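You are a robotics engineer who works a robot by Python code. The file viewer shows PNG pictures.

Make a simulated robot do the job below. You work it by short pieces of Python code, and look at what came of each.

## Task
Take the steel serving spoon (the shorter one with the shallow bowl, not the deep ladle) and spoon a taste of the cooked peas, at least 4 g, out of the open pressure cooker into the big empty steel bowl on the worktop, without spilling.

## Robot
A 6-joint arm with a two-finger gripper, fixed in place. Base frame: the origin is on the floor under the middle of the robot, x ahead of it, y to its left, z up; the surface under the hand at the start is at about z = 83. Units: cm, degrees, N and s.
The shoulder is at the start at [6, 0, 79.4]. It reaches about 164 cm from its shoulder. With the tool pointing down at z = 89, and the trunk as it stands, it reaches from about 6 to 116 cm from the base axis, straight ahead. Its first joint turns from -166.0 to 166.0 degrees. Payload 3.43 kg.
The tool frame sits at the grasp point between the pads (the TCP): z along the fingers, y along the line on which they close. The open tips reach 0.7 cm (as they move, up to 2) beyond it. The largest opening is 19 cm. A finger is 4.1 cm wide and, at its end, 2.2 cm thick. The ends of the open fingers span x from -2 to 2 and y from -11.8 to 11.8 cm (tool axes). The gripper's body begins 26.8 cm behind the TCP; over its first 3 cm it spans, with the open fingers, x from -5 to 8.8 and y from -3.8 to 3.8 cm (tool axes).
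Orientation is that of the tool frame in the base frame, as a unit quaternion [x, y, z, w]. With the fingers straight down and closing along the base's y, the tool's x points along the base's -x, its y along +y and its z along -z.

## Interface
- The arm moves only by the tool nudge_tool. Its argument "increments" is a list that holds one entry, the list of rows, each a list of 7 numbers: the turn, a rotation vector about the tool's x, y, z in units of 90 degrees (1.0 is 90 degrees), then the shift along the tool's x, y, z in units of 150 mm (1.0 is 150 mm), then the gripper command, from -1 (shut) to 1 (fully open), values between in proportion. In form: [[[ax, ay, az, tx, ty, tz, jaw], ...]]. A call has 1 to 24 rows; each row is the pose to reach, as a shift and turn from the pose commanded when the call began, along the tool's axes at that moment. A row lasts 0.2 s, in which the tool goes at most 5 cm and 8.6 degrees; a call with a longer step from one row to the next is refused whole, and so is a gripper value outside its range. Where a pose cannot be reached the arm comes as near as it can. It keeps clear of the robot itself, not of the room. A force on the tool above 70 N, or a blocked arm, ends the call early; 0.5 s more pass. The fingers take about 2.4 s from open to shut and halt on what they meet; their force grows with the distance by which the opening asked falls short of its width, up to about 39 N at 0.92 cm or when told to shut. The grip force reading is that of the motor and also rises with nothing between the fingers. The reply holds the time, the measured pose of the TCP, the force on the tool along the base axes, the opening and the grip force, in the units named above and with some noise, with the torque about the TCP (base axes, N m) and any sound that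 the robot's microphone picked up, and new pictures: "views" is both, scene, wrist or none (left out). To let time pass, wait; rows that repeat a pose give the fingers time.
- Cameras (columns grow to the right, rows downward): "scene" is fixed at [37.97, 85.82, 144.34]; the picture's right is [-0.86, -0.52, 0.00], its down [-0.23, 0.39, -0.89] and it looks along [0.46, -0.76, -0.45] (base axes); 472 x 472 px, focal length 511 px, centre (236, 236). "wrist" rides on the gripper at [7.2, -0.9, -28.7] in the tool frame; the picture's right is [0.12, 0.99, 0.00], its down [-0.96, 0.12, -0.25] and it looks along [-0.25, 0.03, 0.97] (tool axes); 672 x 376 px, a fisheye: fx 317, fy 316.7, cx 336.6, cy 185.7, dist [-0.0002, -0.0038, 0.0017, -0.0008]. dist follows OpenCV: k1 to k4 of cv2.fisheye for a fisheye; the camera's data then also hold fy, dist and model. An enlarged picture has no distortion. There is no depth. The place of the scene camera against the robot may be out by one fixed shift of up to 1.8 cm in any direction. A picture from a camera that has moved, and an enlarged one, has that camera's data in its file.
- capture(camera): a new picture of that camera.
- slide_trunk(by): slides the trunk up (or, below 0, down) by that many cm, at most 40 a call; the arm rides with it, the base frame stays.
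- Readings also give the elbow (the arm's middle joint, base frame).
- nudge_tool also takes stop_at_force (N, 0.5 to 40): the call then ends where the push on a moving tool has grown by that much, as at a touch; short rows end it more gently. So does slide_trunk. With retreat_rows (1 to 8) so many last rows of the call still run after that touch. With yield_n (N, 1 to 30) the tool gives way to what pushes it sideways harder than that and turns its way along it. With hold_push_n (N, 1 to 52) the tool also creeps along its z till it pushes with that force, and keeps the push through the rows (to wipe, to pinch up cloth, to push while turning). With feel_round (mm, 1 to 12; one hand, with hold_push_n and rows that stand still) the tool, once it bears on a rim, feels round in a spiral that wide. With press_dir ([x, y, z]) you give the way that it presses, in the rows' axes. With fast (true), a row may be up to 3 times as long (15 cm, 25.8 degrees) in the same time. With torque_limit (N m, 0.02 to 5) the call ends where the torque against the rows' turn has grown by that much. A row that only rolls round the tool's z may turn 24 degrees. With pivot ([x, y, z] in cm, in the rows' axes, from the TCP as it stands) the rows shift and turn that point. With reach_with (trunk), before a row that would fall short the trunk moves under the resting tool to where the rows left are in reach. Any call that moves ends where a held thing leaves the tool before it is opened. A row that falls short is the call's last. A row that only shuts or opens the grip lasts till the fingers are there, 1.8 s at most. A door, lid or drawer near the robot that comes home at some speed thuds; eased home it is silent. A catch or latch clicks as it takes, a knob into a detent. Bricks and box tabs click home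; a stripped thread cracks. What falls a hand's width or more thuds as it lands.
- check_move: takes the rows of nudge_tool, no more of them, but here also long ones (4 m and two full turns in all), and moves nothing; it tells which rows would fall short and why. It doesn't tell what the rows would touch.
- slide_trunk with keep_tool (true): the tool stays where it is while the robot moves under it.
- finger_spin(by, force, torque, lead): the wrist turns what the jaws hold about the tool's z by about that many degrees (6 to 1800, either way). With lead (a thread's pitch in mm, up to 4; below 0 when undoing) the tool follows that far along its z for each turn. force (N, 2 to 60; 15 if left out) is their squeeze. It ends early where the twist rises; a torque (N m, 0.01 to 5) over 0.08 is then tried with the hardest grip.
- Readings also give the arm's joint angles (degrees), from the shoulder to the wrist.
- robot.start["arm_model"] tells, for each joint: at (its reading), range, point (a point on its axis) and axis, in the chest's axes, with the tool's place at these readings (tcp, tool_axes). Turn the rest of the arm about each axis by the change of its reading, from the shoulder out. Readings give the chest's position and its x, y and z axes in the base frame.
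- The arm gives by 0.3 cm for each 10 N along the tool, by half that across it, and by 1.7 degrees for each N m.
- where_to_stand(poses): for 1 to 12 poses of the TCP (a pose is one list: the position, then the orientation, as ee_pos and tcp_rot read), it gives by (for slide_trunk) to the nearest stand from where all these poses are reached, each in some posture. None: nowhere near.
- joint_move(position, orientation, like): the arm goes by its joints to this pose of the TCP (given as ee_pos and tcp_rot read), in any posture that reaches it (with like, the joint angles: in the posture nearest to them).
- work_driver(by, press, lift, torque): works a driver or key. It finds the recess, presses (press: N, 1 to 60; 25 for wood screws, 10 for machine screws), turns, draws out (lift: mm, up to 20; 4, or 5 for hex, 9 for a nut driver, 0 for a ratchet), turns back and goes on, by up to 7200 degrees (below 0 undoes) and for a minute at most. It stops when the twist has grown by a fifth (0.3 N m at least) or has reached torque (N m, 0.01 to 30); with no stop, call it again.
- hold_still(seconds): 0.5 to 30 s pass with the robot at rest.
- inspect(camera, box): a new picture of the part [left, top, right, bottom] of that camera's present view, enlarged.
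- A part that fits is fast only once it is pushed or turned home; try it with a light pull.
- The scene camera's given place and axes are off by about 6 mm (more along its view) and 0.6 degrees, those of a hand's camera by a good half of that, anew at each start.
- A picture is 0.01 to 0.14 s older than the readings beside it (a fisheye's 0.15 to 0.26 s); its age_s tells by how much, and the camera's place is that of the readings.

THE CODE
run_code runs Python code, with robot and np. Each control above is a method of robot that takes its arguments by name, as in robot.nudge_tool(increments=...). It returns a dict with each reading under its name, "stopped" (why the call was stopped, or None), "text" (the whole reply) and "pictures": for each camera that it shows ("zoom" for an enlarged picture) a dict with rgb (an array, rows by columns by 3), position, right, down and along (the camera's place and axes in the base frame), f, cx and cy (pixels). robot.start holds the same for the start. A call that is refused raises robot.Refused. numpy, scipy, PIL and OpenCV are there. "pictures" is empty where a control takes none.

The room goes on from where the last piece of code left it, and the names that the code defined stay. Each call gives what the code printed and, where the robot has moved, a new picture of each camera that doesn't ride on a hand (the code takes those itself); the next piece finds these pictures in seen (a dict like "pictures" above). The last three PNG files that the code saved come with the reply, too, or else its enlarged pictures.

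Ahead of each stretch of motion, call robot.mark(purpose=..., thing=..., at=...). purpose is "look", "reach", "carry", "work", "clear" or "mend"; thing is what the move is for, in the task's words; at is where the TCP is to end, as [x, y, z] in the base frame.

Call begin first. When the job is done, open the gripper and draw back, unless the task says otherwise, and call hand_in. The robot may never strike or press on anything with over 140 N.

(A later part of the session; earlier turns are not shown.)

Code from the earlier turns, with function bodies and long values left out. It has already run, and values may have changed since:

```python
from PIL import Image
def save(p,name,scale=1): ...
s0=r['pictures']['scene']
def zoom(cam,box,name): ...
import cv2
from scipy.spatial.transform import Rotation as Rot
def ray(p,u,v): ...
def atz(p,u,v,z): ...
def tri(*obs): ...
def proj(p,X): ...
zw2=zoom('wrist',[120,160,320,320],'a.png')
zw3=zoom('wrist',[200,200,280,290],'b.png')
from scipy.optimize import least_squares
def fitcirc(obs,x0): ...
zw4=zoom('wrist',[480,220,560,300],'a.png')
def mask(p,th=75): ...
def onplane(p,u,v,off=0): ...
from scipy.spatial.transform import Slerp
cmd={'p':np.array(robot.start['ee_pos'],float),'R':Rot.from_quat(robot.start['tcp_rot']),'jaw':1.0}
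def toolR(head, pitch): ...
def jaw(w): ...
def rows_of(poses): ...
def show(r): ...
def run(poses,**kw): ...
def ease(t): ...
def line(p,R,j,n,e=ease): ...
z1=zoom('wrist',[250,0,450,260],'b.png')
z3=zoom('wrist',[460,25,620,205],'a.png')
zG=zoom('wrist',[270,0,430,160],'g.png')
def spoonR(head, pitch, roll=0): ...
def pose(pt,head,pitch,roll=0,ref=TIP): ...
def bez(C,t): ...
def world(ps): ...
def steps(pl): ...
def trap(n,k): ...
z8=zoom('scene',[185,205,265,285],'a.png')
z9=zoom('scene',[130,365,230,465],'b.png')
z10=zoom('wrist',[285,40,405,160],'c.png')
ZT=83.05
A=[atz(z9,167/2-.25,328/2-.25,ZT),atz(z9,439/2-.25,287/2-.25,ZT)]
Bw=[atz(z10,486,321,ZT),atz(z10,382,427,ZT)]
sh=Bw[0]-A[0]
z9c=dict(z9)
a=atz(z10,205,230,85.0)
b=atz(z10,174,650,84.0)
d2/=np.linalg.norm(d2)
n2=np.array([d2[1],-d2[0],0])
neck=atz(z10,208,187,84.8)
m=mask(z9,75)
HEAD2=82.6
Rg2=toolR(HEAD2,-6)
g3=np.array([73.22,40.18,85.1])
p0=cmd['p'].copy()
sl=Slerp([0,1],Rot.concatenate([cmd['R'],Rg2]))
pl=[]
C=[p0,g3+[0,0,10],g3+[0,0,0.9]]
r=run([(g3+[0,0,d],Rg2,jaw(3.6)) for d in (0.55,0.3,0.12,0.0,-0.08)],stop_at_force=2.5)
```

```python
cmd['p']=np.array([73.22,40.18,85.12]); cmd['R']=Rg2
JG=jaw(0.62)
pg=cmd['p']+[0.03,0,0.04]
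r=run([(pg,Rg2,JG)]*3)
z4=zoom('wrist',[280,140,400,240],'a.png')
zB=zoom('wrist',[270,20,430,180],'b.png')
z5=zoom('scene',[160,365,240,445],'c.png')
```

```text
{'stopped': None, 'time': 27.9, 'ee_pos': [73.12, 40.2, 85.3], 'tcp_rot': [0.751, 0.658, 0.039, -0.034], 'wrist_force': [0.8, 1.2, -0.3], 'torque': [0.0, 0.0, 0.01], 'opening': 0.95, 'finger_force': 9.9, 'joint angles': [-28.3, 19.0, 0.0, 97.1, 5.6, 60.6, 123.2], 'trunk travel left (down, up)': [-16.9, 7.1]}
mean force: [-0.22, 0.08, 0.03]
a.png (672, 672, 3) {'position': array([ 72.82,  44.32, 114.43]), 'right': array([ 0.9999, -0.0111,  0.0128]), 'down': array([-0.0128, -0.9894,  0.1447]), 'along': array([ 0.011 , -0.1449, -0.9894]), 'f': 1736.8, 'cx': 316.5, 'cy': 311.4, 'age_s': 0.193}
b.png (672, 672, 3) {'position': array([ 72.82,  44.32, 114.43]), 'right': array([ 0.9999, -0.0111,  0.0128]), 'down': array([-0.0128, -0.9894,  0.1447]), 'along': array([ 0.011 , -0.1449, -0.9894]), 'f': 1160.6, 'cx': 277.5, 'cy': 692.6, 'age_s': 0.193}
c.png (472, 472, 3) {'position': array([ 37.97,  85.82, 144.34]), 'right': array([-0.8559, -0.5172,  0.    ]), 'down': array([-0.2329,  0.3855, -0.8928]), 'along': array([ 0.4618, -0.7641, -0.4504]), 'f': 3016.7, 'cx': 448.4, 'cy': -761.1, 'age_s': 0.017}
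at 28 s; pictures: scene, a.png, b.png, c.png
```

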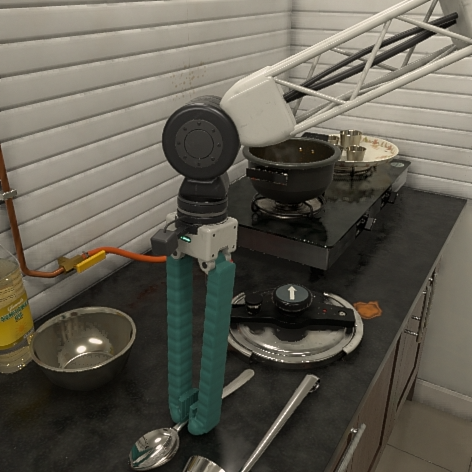

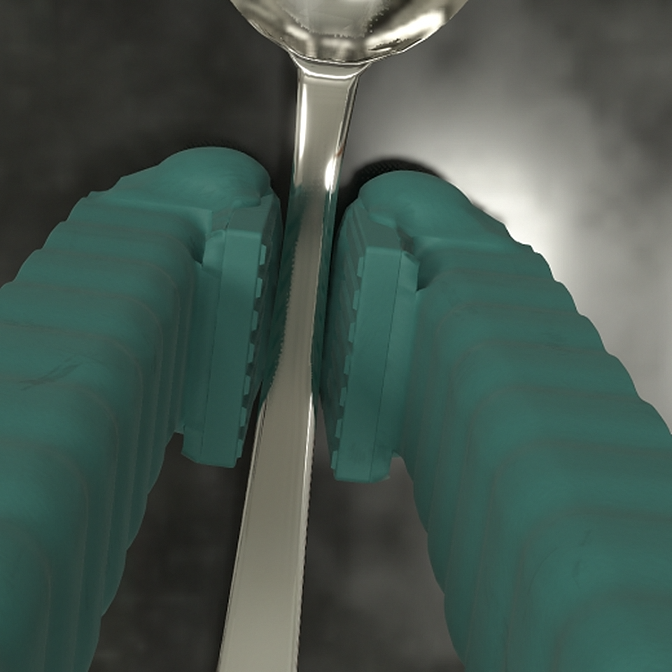

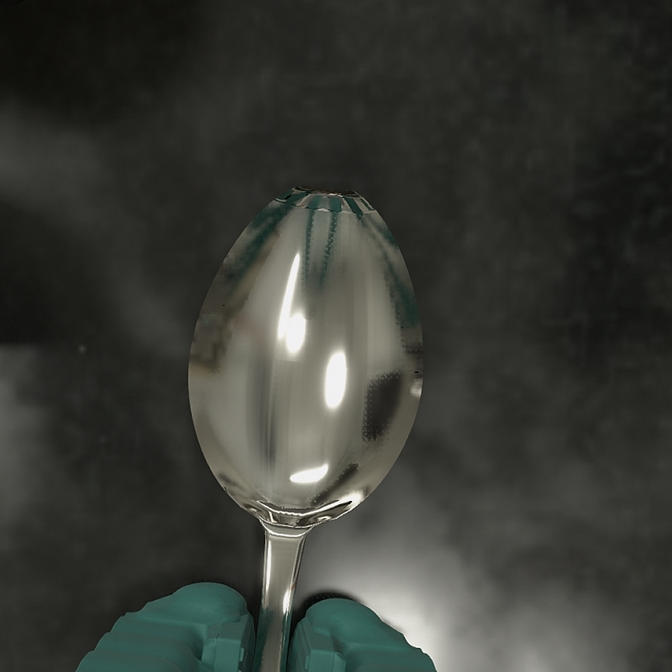

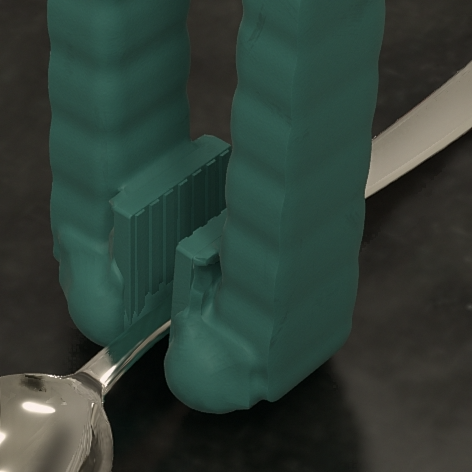

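```python
G=dict(p=np.array(r['ee_pos']),R=Rot.from_quat(r['tcp_rot']))
robot.mark(purpose='carry',thing='steel serving spoon',at=[86.0,-34.0,117.0])
r=run(line(pg+[0,0,2.2],Rg2,JG,5)+[(pg+[0,0,2.2],Rg2,JG)]*3)
z4=zoom('wrist',[280,140,400,240],'a.png')
zC=zoom('wrist',[270,20,430,180],'b.png')
z5=zoom('scene',[120,335,257,472],'c.png')
```

```text
{'stopped': None, 'time': 29.5, 'ee_pos': [73.28, 40.03, 87.54], 'tcp_rot': [0.751, 0.658, 0.039, -0.034], 'wrist_force': [-0.2, 0.0, -0.4], 'torque': [0.01, 0.01, -0.01], 'opening': 0.95, 'finger_force': 9.8, 'joint angles': [-28.2, 18.4, 0.0, 95.3, 5.4, 62.9, 123.4], 'trunk travel left (down, up)': [-16.9, 7.1]}
mean force: [0.51, -0.17, -0.39]
a.png (672, 672, 3) {'position': array([ 72.89,  44.25, 116.7 ]), 'right': array([ 0.9998, -0.0127,  0.0121]), 'down': array([-0.0143, -0.989 ,  0.1471]), 'along': array([ 0.0101, -0.1472, -0.9891]), 'f': 1736.8, 'cx': 316.5, 'cy': 311.4, 'age_s': 0.18}
b.png (672, 672, 3) {'position': array([ 72.89,  44.25, 116.7 ]), 'right': array([ 0.9998, -0.0127,  0.0121]), 'down': array([-0.0143, -0.989 ,  0.1471]), 'along': array([ 0.0101, -0.1472, -0.9891]), 'f': 1160.6, 'cx': 277.5, 'cy': 692.6, 'age_s': 0.18}
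c.png (472, 472, 3) {'position': array([ 37.97,  85.82, 144.34]), 'right': array([-0.8559, -0.5172,  0.    ]), 'down': array([-0.2329,  0.3855, -0.8928]), 'along': array([ 0.4618, -0.7641, -0.4504]), 'f': 1761.6, 'cx': 399.6, 'cy': -341.1, 'age_s': 0.037}
at 30 s; pictures: scene, a.png, b.png, c.png
```

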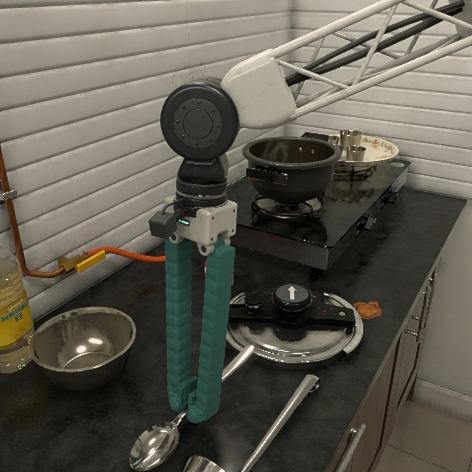

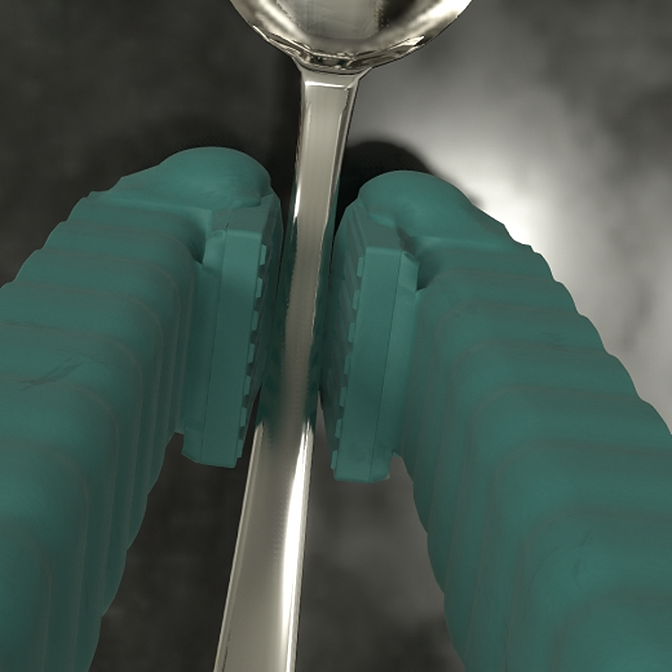

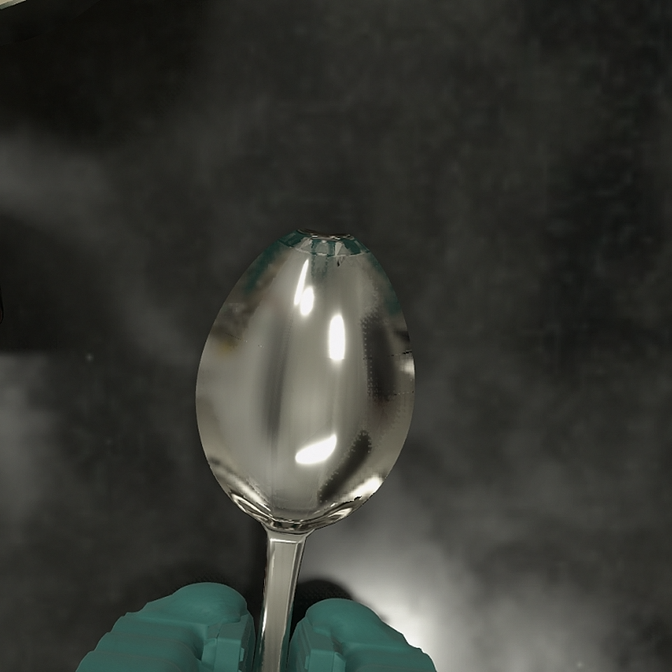

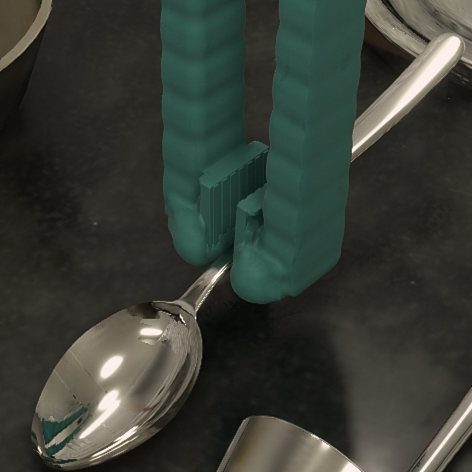

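```python
from scipy.ndimage import map_coordinates
# width profile from z10
neckw=np.array([73.10,44.18]); gI=z10['rgb'].astype(float).mean(2)
hs=lambda s: ZT+np.interp(s,[6.3,9.5,12.6,15.5,16.8,18.9],[0.5,1.05,1.55,1.97,2.1,2.0])
n2d=n2[:2]; strip=[]
ss=np.arange(7,20.01,0.02); ws=np.arange(-1.2,1.2,0.01)
for s in ss:
    c=neckw+(s-18.9)*d2
    uv=proj(z10,np.c_[c+ws[:,None]*n2d,np.full(len(ws),hs(s))])
    strip.append(map_coordinates(gI,[uv[:,1],uv[:,0]],order=1))
strip=np.array(strip)
for s in np.arange(9,19.1,0.5):
    i=np.argmin(abs(ss-s)); pr=strip[i-4:i+5].mean(0); bg=np.median(np.r_[pr[:25],pr[-25:]])
    idx=np.where(pr>bg+22)[0]; print(s,round(ws[idx[0]],2),round(ws[idx[-1]],2),round(ws[idx[-1]]-ws[idx[0]],2))
Image.fromarray(np.clip(strip.T,0,255).astype(np.uint8)).resize((1300,480)).save('a.png')
# pivot
def inplane(p,u,v):
    o,d=ray(p,u,v); o=o+sh; X=o+d*((a-o)@n2)/(d@n2); return np.array([18.9+(X[:2]-neckw)@d2,X[2]-ZT]).round(2)
print('tail now',inplane(z5,460,37),'neck now',inplane(z5,188,304),'tip now',inplane(z5,41,463))
print('neck before',inplane(z9,214,302))
zD=zoom('wrist',[305,120,375,225],'b.png')
```

```text
9.0 -0.7 0.66 1.36
9.5 -0.67 0.64 1.31
10.0 -0.65 0.61 1.26
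10.5 -0.62 0.6 1.22
11.0 -0.6 0.57 1.17
11.5 -0.57 0.55 1.12
12.0 -0.55 0.53 1.08
12.5 -0.53 0.51 1.04
13.0 -0.52 0.5 1.02
13.5 -0.49 0.48 0.97
14.0 -0.47 0.47 0.94
14.5 -0.45 0.46 0.91
15.0 -0.43 0.57 1.0
15.5 -0.41 0.54 0.95
16.0 -0.4 0.52 0.92
16.5 -0.4 0.39 0.79
17.0 -0.5 0.39 0.89
17.5 -0.43 0.4 0.83
18.0 -0.39 0.43 0.82
18.5 -0.44 0.48 0.92
19.0 -0.53 0.57 1.1
tail now [-0.36  5.25] neck now [18.87  3.14] tip now [27.22  1.48]
neck before [18.8   1.93]
b.png (672, 672, 3) {'position': array([ 72.89,  44.25, 116.7 ]), 'right': array([ 0.9998, -0.0127,  0.0121]), 'down': array([-0.0143, -0.989 ,  0.1471]), 'along': array([ 0.0101, -0.1472, -0.9891]), 'f': 1994.9, 'cx': 314.0, 'cy': 421.4, 'age_s': 0.18}
at 30 s; pictures: a.png, b.png
```

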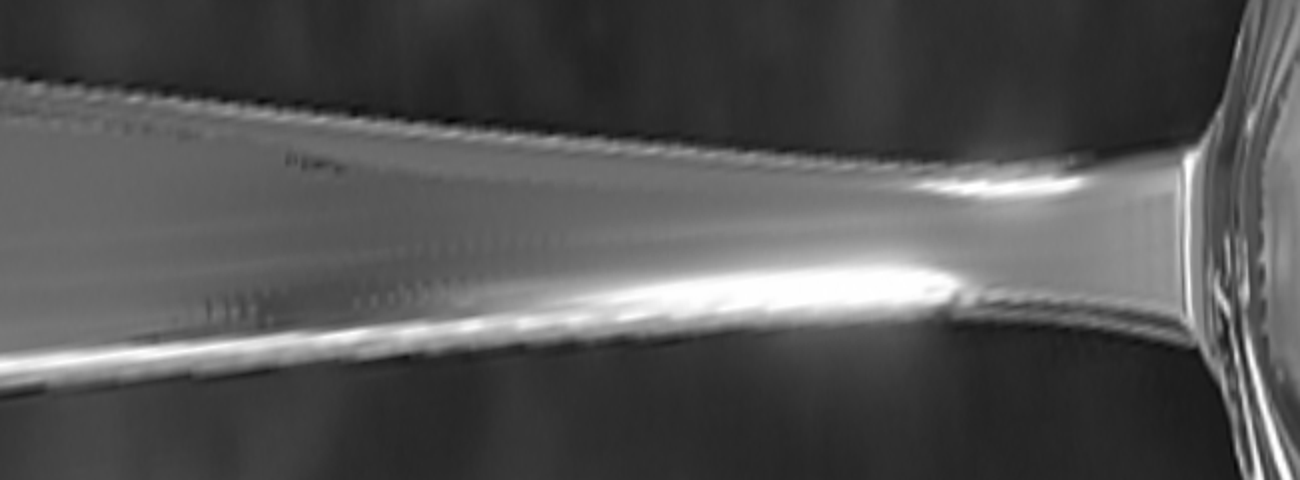

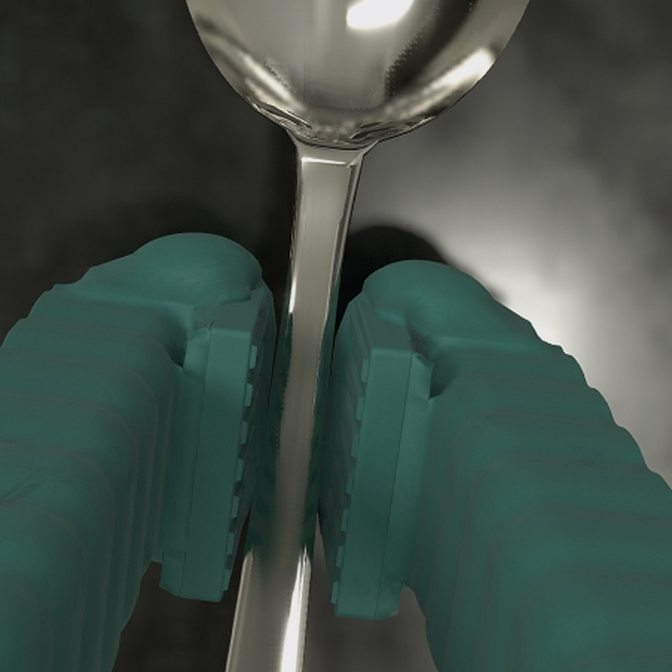

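```python
cmd['p']=np.array([73.26,40.06,87.52])
pd=cmd['p']+[0,0,-2.25]
g4=pd+np.r_[1.15*d2,-0.1]
robot.mark(purpose='mend',thing='steel serving spoon',at=[float(v) for v in g4])
pl=line(pd,Rg2,JG,4)+[(pd,Rg2,jaw(2.2))]+[(pd+(g4-pd)*t,Rg2,jaw(2.2)) for t in (0.3,0.75,1)]
r=run(pl)
z4=zoom('wrist',[280,140,400,240],'a.png')
zA=zoom('wrist',[270,20,430,180],'b.png')
```

```text
{'stopped': None, 'time': 31.9, 'ee_pos': [73.37, 41.2, 85.11], 'tcp_rot': [0.751, 0.658, 0.038, -0.032], 'wrist_force': [0.8, -1.7, 3.2], 'torque': [-0.07, 0.02, 0.01], 'opening': 2.23, 'finger_force': 0.0, 'joint angles': [-29.0, 19.7, 0.0, 96.1, 5.3, 60.9, 124.1], 'trunk travel left (down, up)': [-16.9, 7.1]}
a.png (672, 672, 3) {'position': array([ 73.07,  45.63, 114.27]), 'right': array([ 0.9998, -0.0135,  0.0127]), 'down': array([-0.0153, -0.9885,  0.1506]), 'along': array([ 0.0104, -0.1509, -0.9885]), 'f': 1736.8, 'cx': 316.5, 'cy': 311.4, 'age_s': 0.187}
b.png (672, 672, 3) {'position': array([ 73.07,  45.63, 114.27]), 'right': array([ 0.9998, -0.0135,  0.0127]), 'down': array([-0.0153, -0.9885,  0.1506]), 'along': array([ 0.0104, -0.1509, -0.9885]), 'f': 1160.6, 'cx': 277.5, 'cy': 692.6, 'age_s': 0.187}
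at 32 s; pictures: scene, a.png, b.png
```

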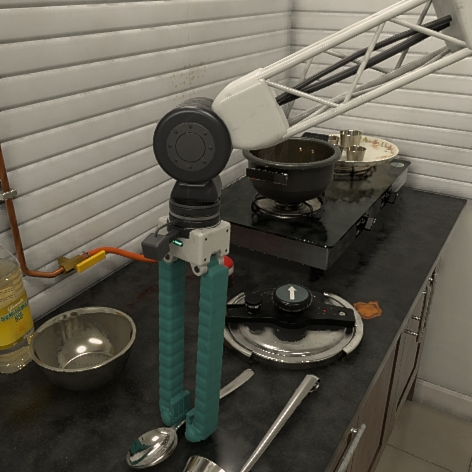

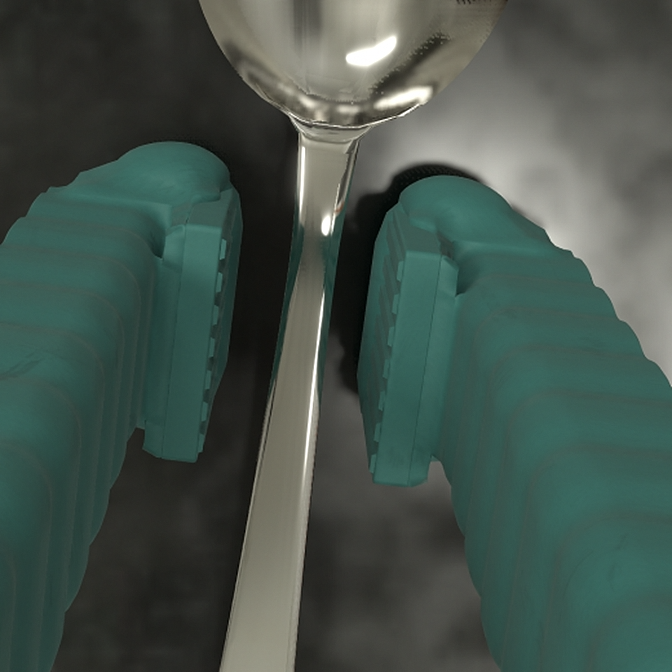

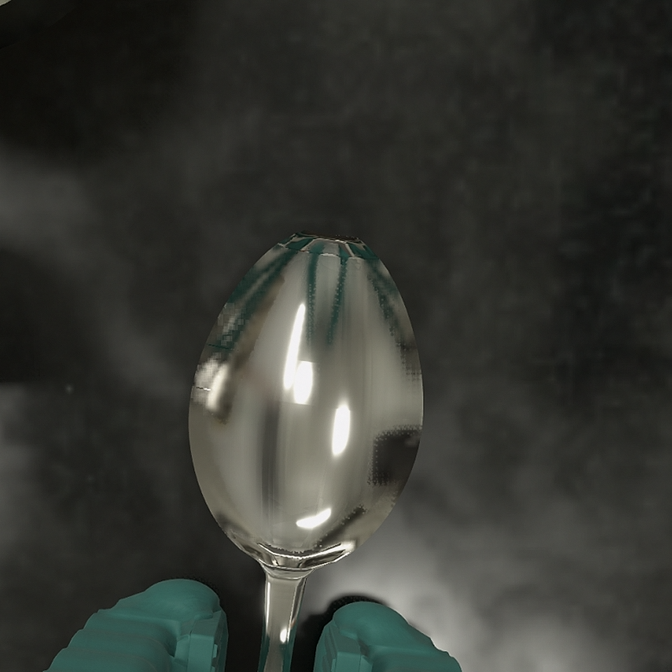

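```python
pg=g4+[0,0,0.07]; JG=-1.0
r=run([(pg,Rg2,JG)]*3)
z4=zoom('wrist',[280,140,400,240],'a.png')
zB=zoom('wrist',[270,20,430,180],'b.png')
```

```text
{'stopped': None, 'time': 33.6, 'ee_pos': [73.32, 41.23, 85.09], 'tcp_rot': [0.75, 0.659, 0.037, -0.032], 'wrist_force': [0.5, 0.1, 0.3], 'torque': [-0.03, 0.02, 0.04], 'opening': 0.66, 'finger_force': 38.8, 'joint angles': [-29.1, 19.7, 0.0, 96.0, 5.2, 61.0, 124.2], 'trunk travel left (down, up)': [-16.9, 7.1]}
mean force: [0.08, 0.28, 0.28]
a.png (672, 672, 3) {'position': array([ 73.06,  45.59, 114.43]), 'right': array([ 0.9999, -0.0123,  0.0117]), 'down': array([-0.014 , -0.9881,  0.1527]), 'along': array([ 0.0097, -0.1529, -0.9882]), 'f': 1736.8, 'cx': 316.5, 'cy': 311.4, 'age_s': 0.196}
b.png (672, 672, 3) {'position': array([ 73.06,  45.59, 114.43]), 'right': array([ 0.9999, -0.0123,  0.0117]), 'down': array([-0.014 , -0.9881,  0.1527]), 'along': array([ 0.0097, -0.1529, -0.9882]), 'f': 1160.6, 'cx': 277.5, 'cy': 692.6, 'age_s': 0.196}
at 34 s; pictures: scene, a.png, b.png
```

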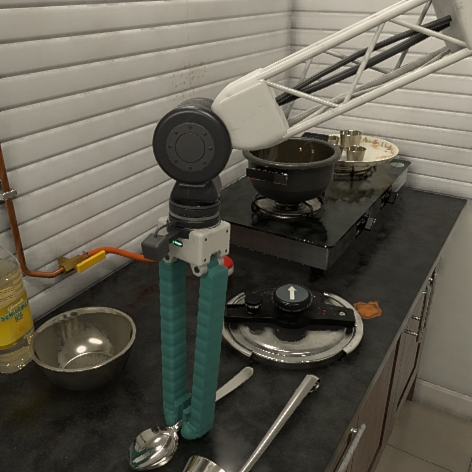

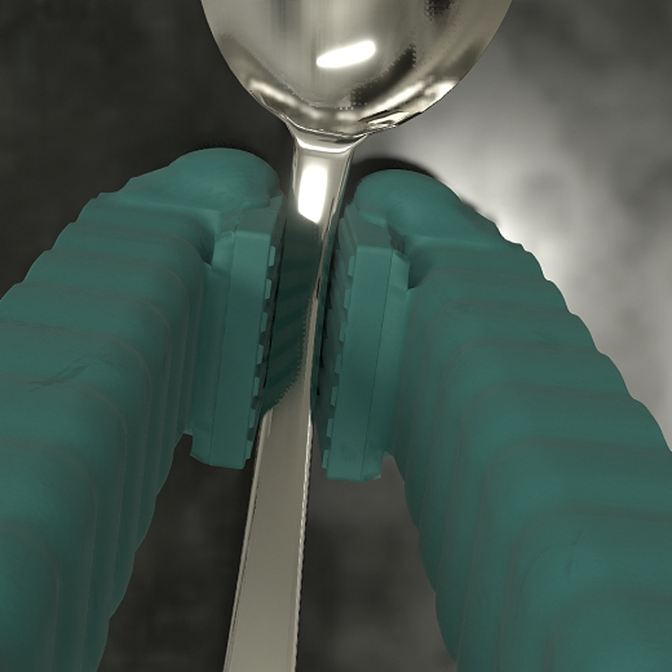

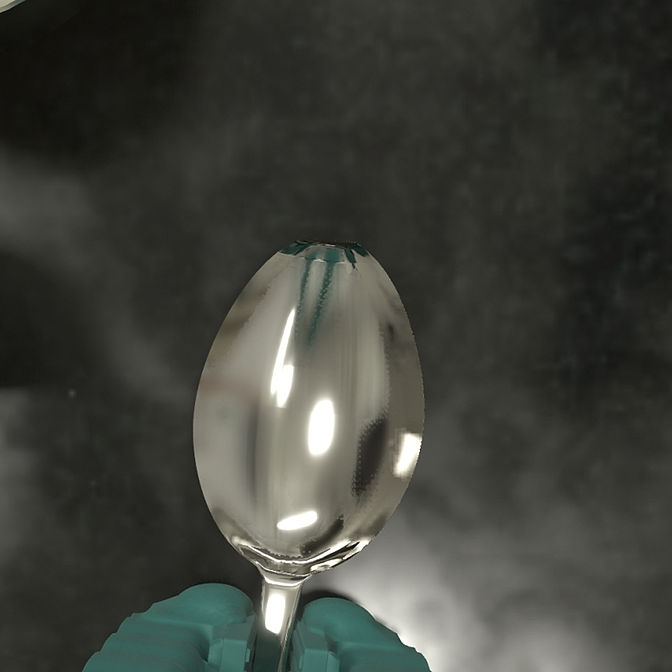

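```python
G=dict(p=np.array(r['ee_pos']),R=Rot.from_quat(r['tcp_rot']),cmd=pg.copy())
robot.mark(purpose='carry',thing='steel serving spoon',at=[86.0,-32.0,116.0])
r=run(line(pg+[0,0,2.2],Rg2,JG,5)+[(pg+[0,0,2.2],Rg2,JG)]*3)
z4=zoom('wrist',[280,140,400,240],'a.png')
zC=zoom('wrist',[270,20,430,180],'b.png')
z5=zoom('scene',[120,335,257,472],'c.png')
```

```text
{'stopped': None, 'time': 35.3, 'ee_pos': [73.43, 41.27, 87.27], 'tcp_rot': [0.751, 0.659, 0.037, -0.033], 'wrist_force': [0.3, -0.3, -0.7], 'torque': [-0.01, 0.02, 0.0], 'opening': 0.66, 'finger_force': 38.5, 'joint angles': [-29.1, 19.2, 0.0, 94.4, 5.1, 63.2, 124.4], 'trunk travel left (down, up)': [-16.9, 7.1]}
mean force: [-0.1, 0.13, -0.94]
a.png (672, 672, 3) {'position': array([ 73.11,  45.58, 116.52]), 'right': array([ 0.9999, -0.0129,  0.0137]), 'down': array([-0.0148, -0.9884,  0.1516]), 'along': array([ 0.0116, -0.1517, -0.9884]), 'f': 1736.8, 'cx': 316.5, 'cy': 311.4, 'age_s': 0.189}
b.png (672, 672, 3) {'position': array([ 73.11,  45.58, 116.52]), 'right': array([ 0.9999, -0.0129,  0.0137]), 'down': array([-0.0148, -0.9884,  0.1516]), 'along': array([ 0.0116, -0.1517, -0.9884]), 'f': 1160.6, 'cx': 277.5, 'cy': 692.6, 'age_s': 0.189}
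c.png (472, 472, 3) {'position': array([ 37.97,  85.82, 144.34]), 'right': array([-0.8559, -0.5172,  0.    ]), 'down': array([-0.2329,  0.3855, -0.8928]), 'along': array([ 0.4618, -0.7641, -0.4504]), 'f': 1761.6, 'cx': 399.6, 'cy': -341.1, 'age_s': 0.013}
at 35 s; pictures: scene, a.png, b.png, c.png
```

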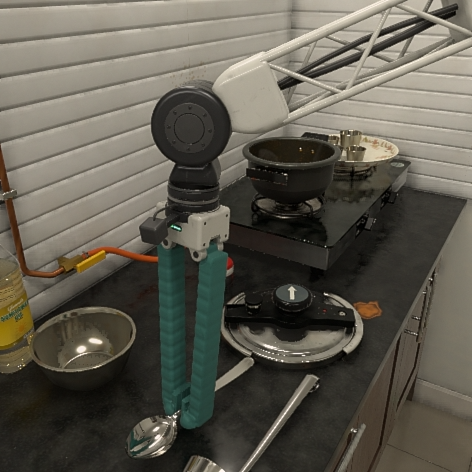

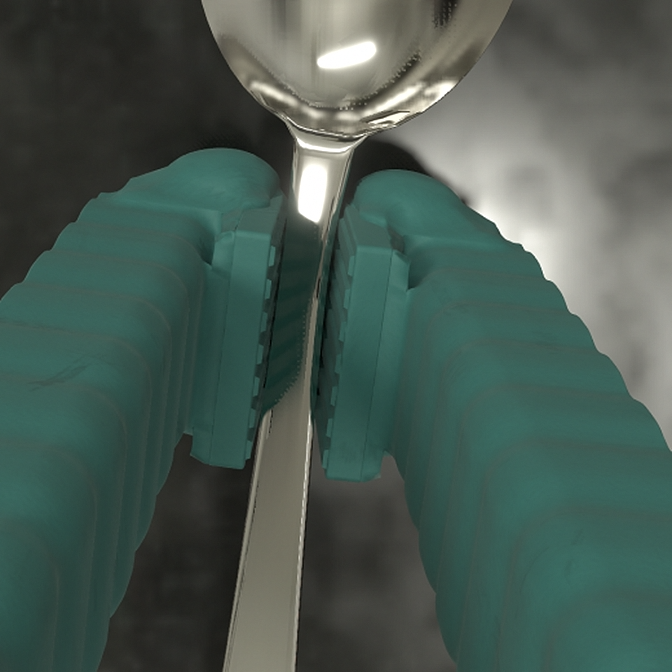

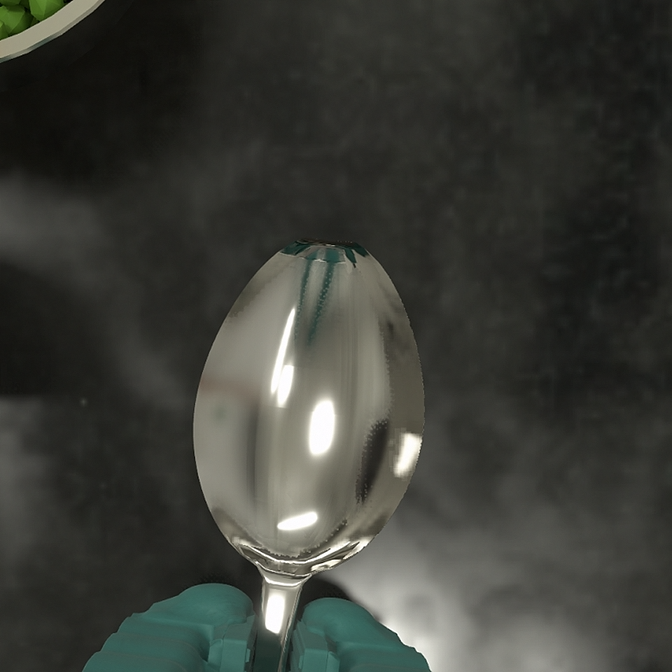

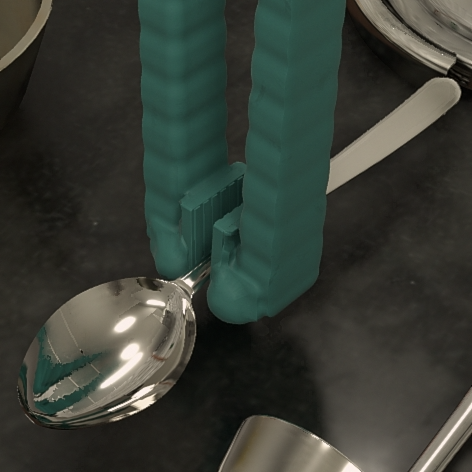

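```python
# rim outline (flat on the table) from zA
rimuv=[(262,565),(228,540),(203,495),(189,425),(197,360),(225,295),(262,253),(296,233),(360,240),(385,268),(410,320),(423,390),(418,455),(395,510),(360,548),(313,569)]
rim=np.array([atz(zA,u,v,85.0) for u,v in rimuv]); c0=atz(zA,287,570,85.0); t1=atz(zA,328,234,85.0)
hd=np.degrees(np.arctan2(*(t1-c0)[[1,0]])); loc=spoonR(hd,0).inv().apply(rim-c0); print(hd,loc.round(2))
from scipy.interpolate import splprep,splev
tck,_=splprep(np.r_[loc,loc[:1]][:,:2].T,s=0,per=1); O=np.c_[np.array(splev(np.linspace(0,1,600),tck)).T,np.zeros(600)]
def fitspoon(obs,x0):
    def res(x):
        W=x[:3]+spoonR(*x[3:]).apply(O); out=[]
        for p,pts in obs:
            uv=proj(p,W)
            for q in pts:
                i=np.linalg.norm(uv-q,axis=1).argmin(); tt_=uv[(i+1)%599]-uv[(i-1)%599]; n=np.array([tt_[1],-tt_[0]]); out.append((q-uv[i])@n/np.linalg.norm(n))
        return np.array(out)
    s=least_squares(res,np.array(x0,float)); return s.x.round(2),np.abs(s.fun).max().round(1)
z5c=dict(z5); z5c['position']=z5['position']+sh+[0.3,-0.25,0]
wpts=np.array([(232,545),(205,495),(193,430),(201,365),(230,298),(262,263),(330,240),(388,278),(412,330),(425,400),(417,465),(393,520),(358,555)],float)
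spts=np.array([(135,277),(100,286),(60,310),(30,350),(18,392),(35,424),(80,429),(130,418),(170,385),(193,345),(196,315),(165,280)],float)
print(fitspoon([(zC,wpts),(z5c,spts)],[73.4,43.8,87.2,82.6,0,-5]))
im=z5['rgb'].copy(); im=cv2.resize(im[250:450,0:220],None,fx=4,fy=4,interpolation=cv2.INTER_CUBIC)
for u,v in spts: cv2.circle(im,(int(u*4),int((v-250)*4)),3,(255,0,0),-1)
Image.fromarray(im).save('a.png')
```

```text
82.30345977718699 [[ 0.05 -0.64  0.  ]
 [ 0.56 -1.56  0.  ]
 [ 1.59 -2.3   0.  ]
 [ 3.24 -2.83  0.  ]
 [ 4.8  -2.8   0.  ]
 [ 6.41 -2.3   0.  ]
 [ 7.48 -1.52  0.  ]
 [ 8.04 -0.77  0.  ]
 [ 8.07  0.78  0.  ]
 [ 7.5   1.47  0.  ]
 [ 6.38  2.24  0.  ]
 [ 4.77  2.78  0.  ]
 [ 3.21  2.88  0.  ]
 [ 1.8   2.49  0.  ]
 [ 0.76  1.75  0.  ]
 [ 0.1   0.65  0.  ]]
(array([73.79, 44.06, 86.95, 83.05,  0.81, -8.78]), np.float64(3.4))
at 35 s; pictures: a.png
```

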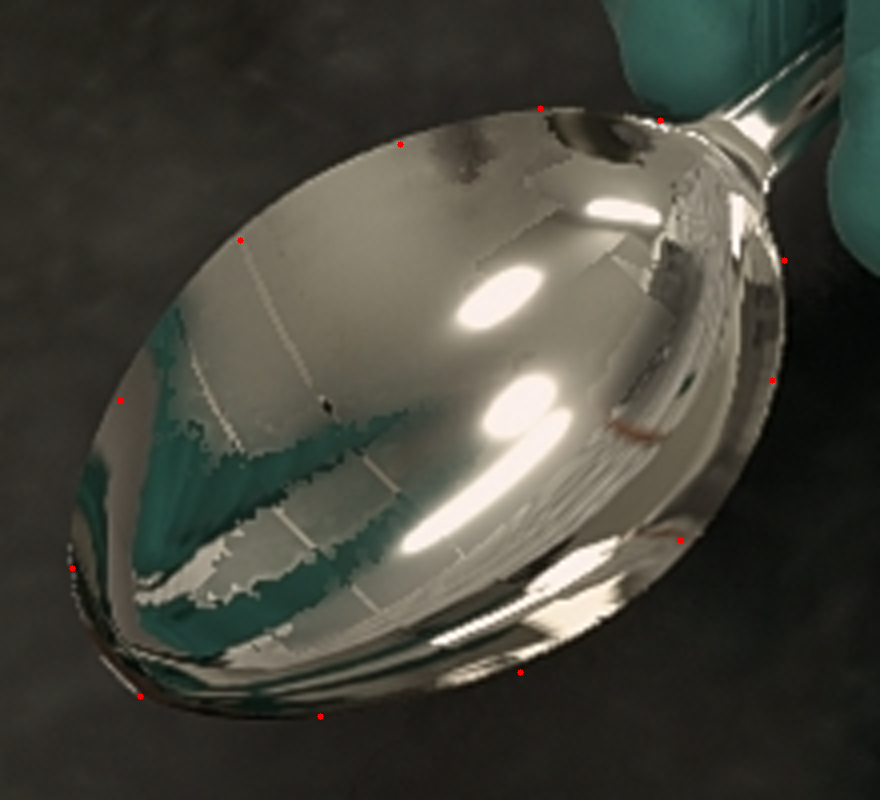

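```python
R_st=spoonR(82.8,0.5,-9.5).inv()*Rg2
TIP=np.array([10.5,0,0.05]); BC=np.array([6.5,0,0.05])
SP=[[s-16.55,0,2.05-np.interp(s,[0,2.5,6.3,9.5,12.6,15.5,16.8,18.9],[0,0,0.3,0.8,1.3,1.7,1.8,1.7])] for s in np.linspace(0,18.9,40)]
for a_ in np.linspace(0,2*np.pi,16,endpoint=False):
    for q in (1,0.85,0.5,0): SP.append([6.42+4.1*q*np.cos(a_),2.9*q*np.sin(a_),0.05+1.95*(1-q*q)**0.7])
NSP=len(SP)
for f in (-1.1,1.1):
    for y in (-1.6,1.6):
        for dv in [(1,0,0),(-1,0,0),(0,1,0),(0,-1,0),(0,0,1),(.7,0,.7),(-.7,0,.7)]: SP.append(R_st.apply(np.array([f,y,1.0])+dv))
SP=np.array(SP)
t0=cmd['p']+spoonR(82.8,0.5,-9.5).apply(TIP)
HS=86
C=[np.r_[t0,82.8,0.5,-9.5],np.r_[t0+[0,0,28],82.8,0.5,-9.5],[82,18,117,HS,0,0],[88.0,-22.0,111.5,HS,22,0]]
tt=np.linspace(0,1,400); B=np.array([bez(C,t) for t in tt]); S=np.r_[0,np.cumsum(np.linalg.norm(np.diff(B[:,:3],axis=0),axis=1))]; print(S[-1])
pl=[]
for s in trap(24,4):
    b=bez(C,np.interp(s*S[-1],S,tt)); pl.append(pose(b[:3],*b[3:]))
print(steps(pl),[ (round(q[0][1]),world(q)[:,2].min().round(1)) for q in pl[::3]])
ck=robot.check_move(increments=[rows_of(pl)])['text']; print(ck)
if 'every row' in ck:
    robot.mark(purpose='carry',thing='steel serving spoon',at=[float(v) for v in pl[-1][0]])
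    r=run(pl)
    w2=robot.capture(camera='wrist')['pictures']['wrist']; save(w2,'a.png',2)
    z6=zoom('wrist',[250,0,450,200],'b.png')
    z7=zoom('scene',[225,80,365,220],'c.png')
```

```text
89.21323569287016
(np.float64(4.53), np.float64(2.05)) [(38, np.float64(86.8)), (37, np.float64(94.7)), (29, np.float64(105.2)), (17, np.float64(110.8)), (4, np.float64(113.1)), (-9, np.float64(113.8)), (-22, np.float64(113.4)), (-32, np.float64(112.7))]
every row is in reach
{'stopped': None, 'time': 40.7, 'ee_pos': [87.01, -34.3, 117.1], 'tcp_rot': [0.737, 0.658, -0.15, 0.039], 'wrist_force': [0.1, 0.2, -1.3], 'torque': [-0.02, -0.02, 0.0], 'opening': 0.66, 'finger_force': 38.2, 'joint angles': [15.1, 35.5, 0.0, 34.1, -18.7, 115.1, 74.0], 'trunk travel left (down, up)': [-16.9, 7.1]}
b.png (672, 672, 3) {'position': array([ 91.64, -20.2 , 142.54]), 'right': array([ 0.985 , -0.0169, -0.1716]), 'down': array([ 0.0689, -0.8738,  0.4814]), 'along': array([-0.1581, -0.486 , -0.8596]), 'f': 898.0, 'cx': 287.1, 'cy': 629.3, 'age_s': 0.2}
c.png (472, 472, 3) {'position': array([ 37.97,  85.82, 144.34]), 'right': array([-0.8559, -0.5172,  0.    ]), 'down': array([-0.2329,  0.3855, -0.8928]), 'along': array([ 0.4618, -0.7641, -0.4504]), 'f': 1723.8, 'cx': 37.1, 'cy': 525.9, 'age_s': 0.024}
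at 41 s; pictures: scene, a.png, b.png, c.png
```

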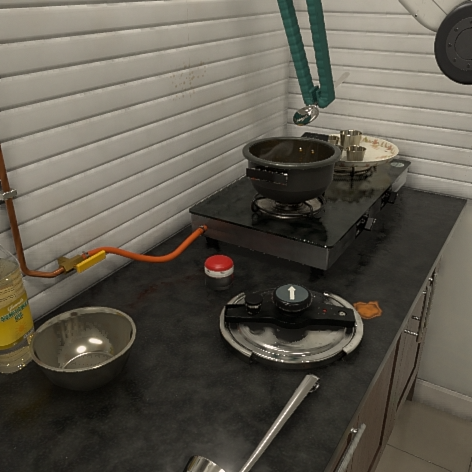

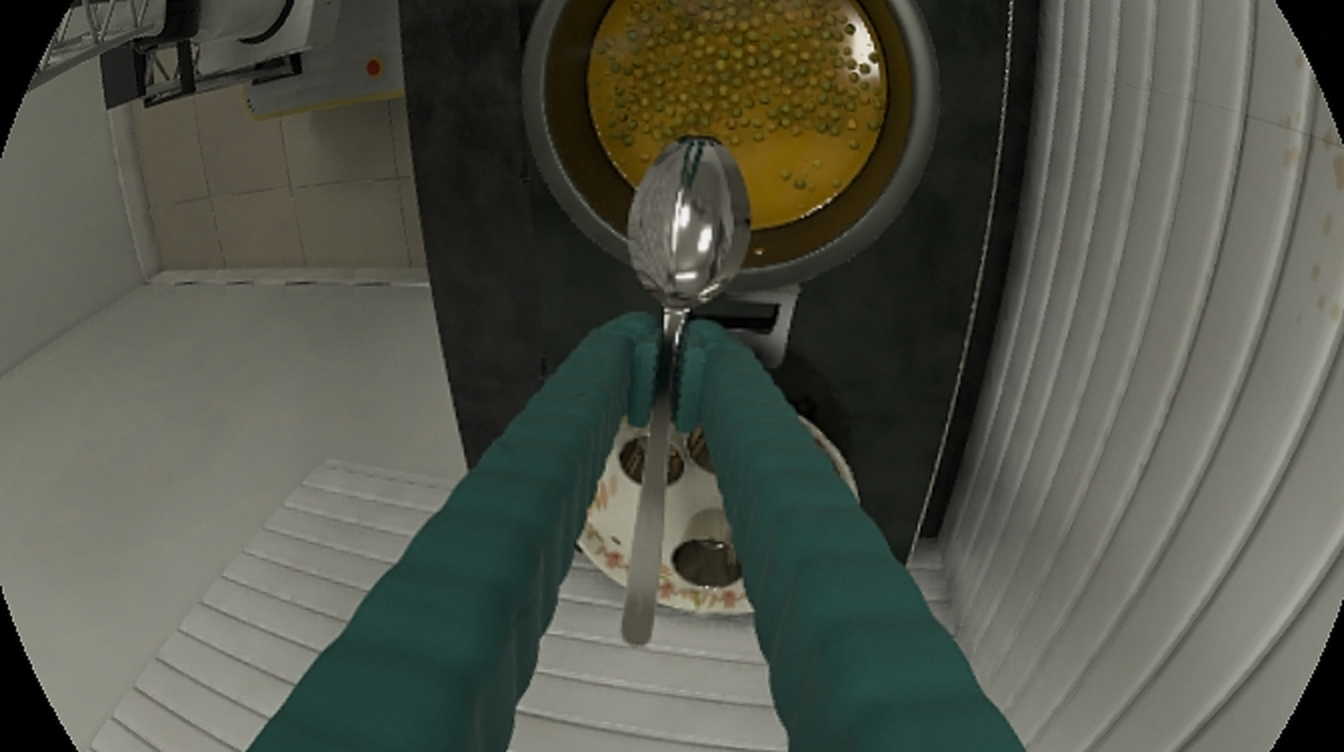

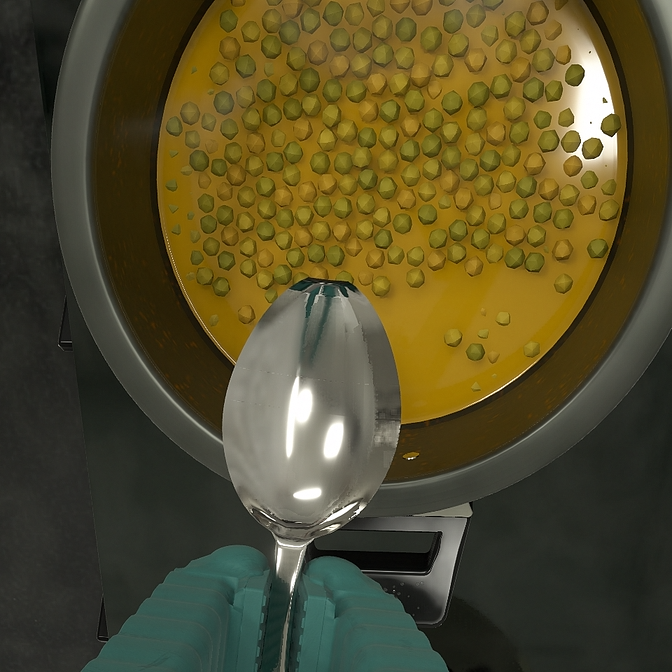

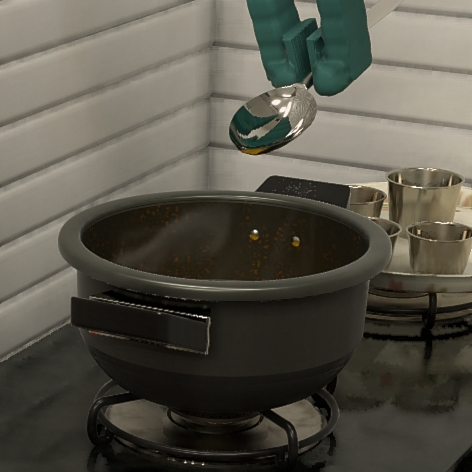

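```python
def pose(pt,head,pitch,roll=0,ref=None):
    Rs=spoonR(head,pitch,roll); return (np.array(pt,float)-Rs.apply(TIP if ref is None else ref),Rs*R_st,JG)
print(cmd['p'])
def corr(p):
    q=dict(p); R=Rot.from_rotvec(np.radians(0.4)*np.array(p['down'])-np.radians(0.25)*np.array(p['right']))
    for k in ('right','down','along'): q[k]=R.apply(p[k])
    q['position']=p['position']+0.26*np.array(p['right'])+0.14*np.array(p['down']); return q
z6c,zw2c,zw3c,w2c=corr(z6),corr(zw2),corr(zw3),corr(w2)
print('rim outer',fitcirc([(z6c,[(78,0),(51,160),(75,310),(150,425),(220,476),(400,510),(500,488),(600,425),(670,335)]),(zw2c,[(562,310),(385,481),(168,280),(230,166),(450,467)])],[88,-23,107,11.8]))
print('rim inner',fitcirc([(z6c,[(116,0),(85,165),(110,305),(170,398),(220,436),(400,481),(500,452),(600,375),(660,260)]),(zw2c,[(536,310),(385,457),(191,288),(240,190)])],[88,-23,107,10]))
print('food',fitcirc([(z6c,[(215,0),(172,80),(158,175),(180,285),(230,358),(402,424),(500,392),(580,315),(628,170),(610,60)]),(zw3c,[(112,507),(180,527),(270,536),(360,523),(440,490),(500,445),(555,385)])],[88,-23,100,9.5]))
# plane sweep on the peas
xs,ys=np.meshgrid(np.arange(84,94,0.04),np.arange(-23,-17,0.04))
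def rect(p,z,dx=0,dy=0):
    uv=proj(p,np.c_[xs.ravel()+dx,ys.ravel()+dy,np.full(xs.size,z)]); g_=p['rgb'][...,0].astype(float)/ (p['rgb'][...,1]+10.)
    return map_coordinates(g_,[uv[:,1],uv[:,0]],order=1).reshape(xs.shape).astype(np.float32)
for z in (99.5,100,100.5,101,101.5,102):
    A_=rect(z6c,z); B_=rect(zw3c,z)[30:-30,30:-30]; m_=cv2.matchTemplate(A_,B_,cv2.TM_CCOEFF_NORMED); _,mx,_,l=cv2.minMaxLoc(m_); print(z,round(mx,2),(np.array(l)-30)*0.04)
# scene camera against the spoon tip
pm=np.array(r['ee_pos']); tipw=pm+(cmd['R']*R_st.inv()).apply(TIP); neck_=pm+(cmd['R']*R_st.inv()).apply([2.35,0,0.05])
print('tip',tipw,proj(z7,[tipw,neck_]),proj(z6c,[tipw,neck_]))
im=cv2.resize(z7['rgb'],None,fx=2,fy=2,interpolation=cv2.INTER_CUBIC); im=((im/255.)**0.5*255).astype(np.uint8)
th=np.linspace(0,2*np.pi,90)
for rr,z in [(11.87,107),(10.2,102),(10,100.5),(9.2,98.7),(8,97.5),(6.5,96.8)]:
    for u,v in proj(z7,np.c_[88.03+rr*np.cos(th),-23.25+rr*np.sin(th),z+0*th]): cv2.circle(im,(int(2*u),int(2*v)),1,(255,0,0),-1)
Image.fromarray(im).save('a.png')
zD=zoom('wrist',[270,20,430,180],'b.png')
d_=np.abs(seen['scene']['rgb'].astype(int)-s0['rgb']).max(2); Image.fromarray(np.clip(d_*3,0,255).astype(np.uint8)).save('c.png')
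```

```text
[ 87.1296028  -34.44725991 117.18842064]
rim outer (array([ 88.72, -22.97, 106.66,  11.99]), np.float64(8.8))
rim inner (array([ 88.72, -22.86, 106.78,  10.6 ]), np.float64(8.5))
food (array([ 88.8 , -23.1 ,  99.41,  10.06]), np.float64(2.8))
99.5 0.92 [-0.12 -0.08]
100 0.92 [ 0.16 -0.24]
100.5 0.93 [ 0.4 -0.4]
101 0.93 [ 0.68 -0.56]
101.5 0.92 [ 0.92 -0.68]
102 0.93 [ 1.2  -0.84]
tip [ 87.68780274 -24.60696925 113.12027158] [[243.83623865 152.79430168]
 [296.74510624  89.45856993]] [[311.91930397 281.6224933 ]
 [282.50099426 542.12919025]]
b.png (672, 672, 3) {'position': array([ 91.64, -20.2 , 142.54]), 'right': array([ 0.985 , -0.0169, -0.1716]), 'down': array([ 0.0689, -0.8738,  0.4814]), 'along': array([-0.1581, -0.486 , -0.8596]), 'f': 1160.6, 'cx': 277.5, 'cy': 692.6, 'age_s': 0.2}
at 41 s; pictures: a.png, b.png, c.png
```

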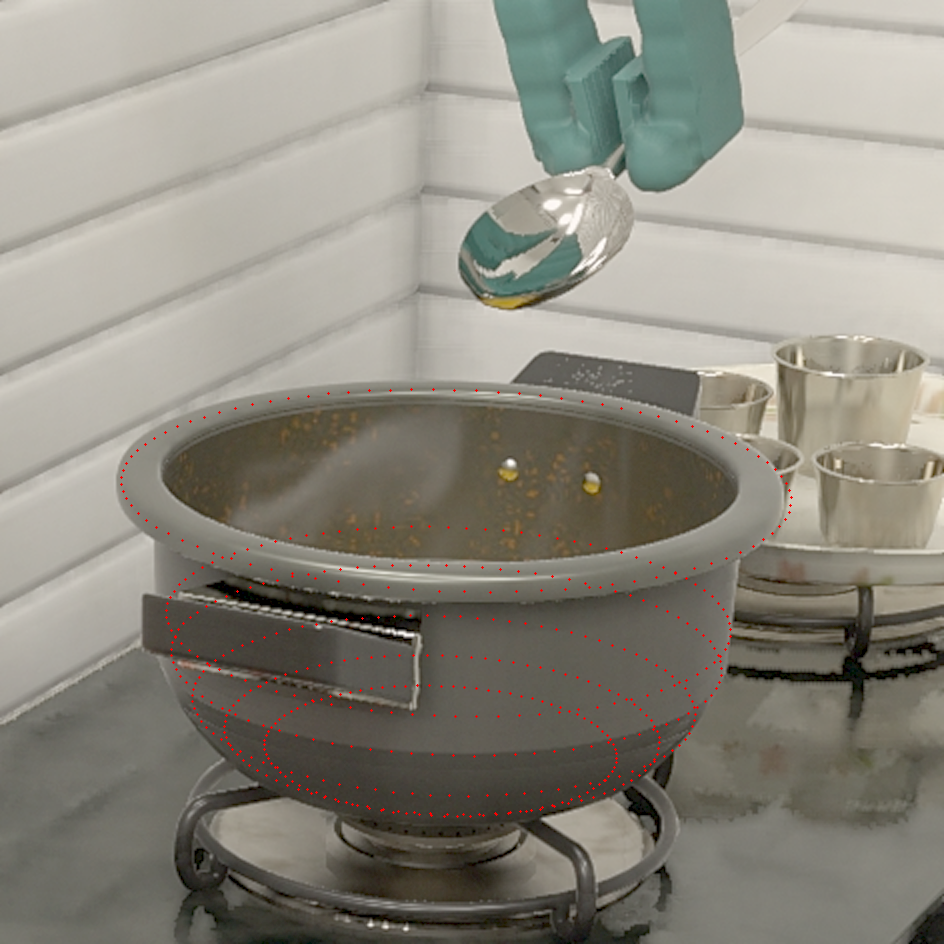

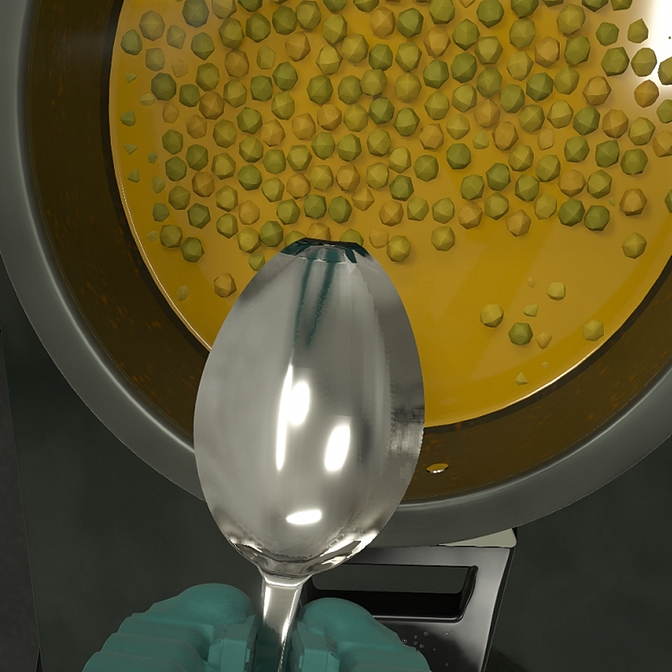

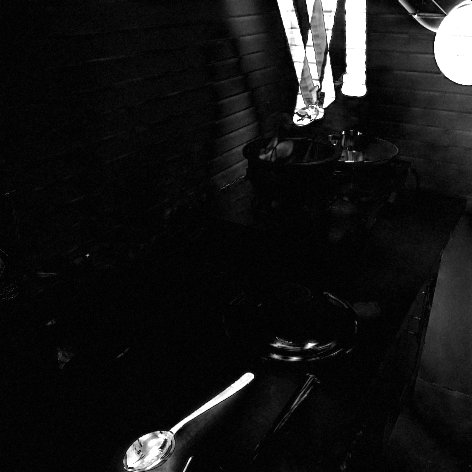

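```python
PC=np.array([88.6,-23.0]); HS=88; fw=np.array([np.cos(np.radians(HS)),np.sin(np.radians(HS))])
def sp(f,z,pitch,roll=0): return pose(np.r_[PC+f*fw,z],HS,pitch,roll)
def clear(ps):
    W=world(ps); rr=np.linalg.norm(W[:,:2]-PC,axis=1)
    dr=np.maximum(np.maximum(10.1-rr,rr-12),0); dz=np.maximum(W[:,2]-107.0,0)
    return np.hypot(dr,dz).min()
for f,z in [(-2,101),(-1,100),(0,98.5),(1,98.1),(3,98),(5,98),(6.5,98.4),(7.5,99),(8,99.8),(8.2,101),(8,104),(7,107)]:
    for pt in range(0,80):
        if clear(sp(f,z,pt))>0.7: W=world(sp(f,z,pt)); print(f,z,pt,'belly',W[:NSP,2].min().round(2),'finger',W[NSP:,2].min().round(2)); break
keys=[(-1,101.5,56),(0.5,98.2,54),(3.5,98,45),(6.5,98.4,37),(7.8,99.6,31),(8,101,26),(7.5,105,16),(6,110.5,0)]
print(robot.check_move(increments=[rows_of([sp(*k) for k in keys])])['text'])
BW=np.array([96.1,39.8])
def pq(ps): return list(map(float,np.r_[ps[0],ps[1].as_quat()]))
print(robot.where_to_stand(poses=[pq(sp(*k)) for k in keys]+[pq(pose([88,0,110.5],95,0,0)),pq(pose(np.r_[BW,95],115,0,0,BC)),pq(pose(np.r_[BW,88],115,60,-50))])['text'])
z3c,zw4c=corr(z3),corr(zw4)
print('bowl',fitcirc([(z3c,[(51,420),(262,206),(426,385),(215,594),(110,280),(380,254),(365,525),(100,555)]),(zw4c,[(93,172),(200,144),(300,168),(378,300),(350,390),(265,474)])],[96,40,90,9]))
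```

```text
-2 101 52 belly 100.98 finger 106.68
-1 100 53 belly 99.98 finger 105.8
0 98.5 51 belly 98.46 finger 104.07
1 98.1 45 belly 97.96 finger 102.94
3 98 41 belly 97.79 finger 102.32
5 98 37 belly 97.72 finger 101.79
6.5 98.4 34 belly 98.07 finger 101.77
7.5 99 31 belly 98.63 finger 101.95
8 99.8 29 belly 99.39 finger 102.46
8.2 101 25 belly 100.41 finger 103.02
8 104 16 belly 103.03 finger 104.56
7 107 7 belly 105.56 finger 106.08
every row is in reach
by: None
bowl (array([94.6 , 39.58, 92.24,  8.22]), np.float64(8.3))
at 41 s; pictures: scene
```

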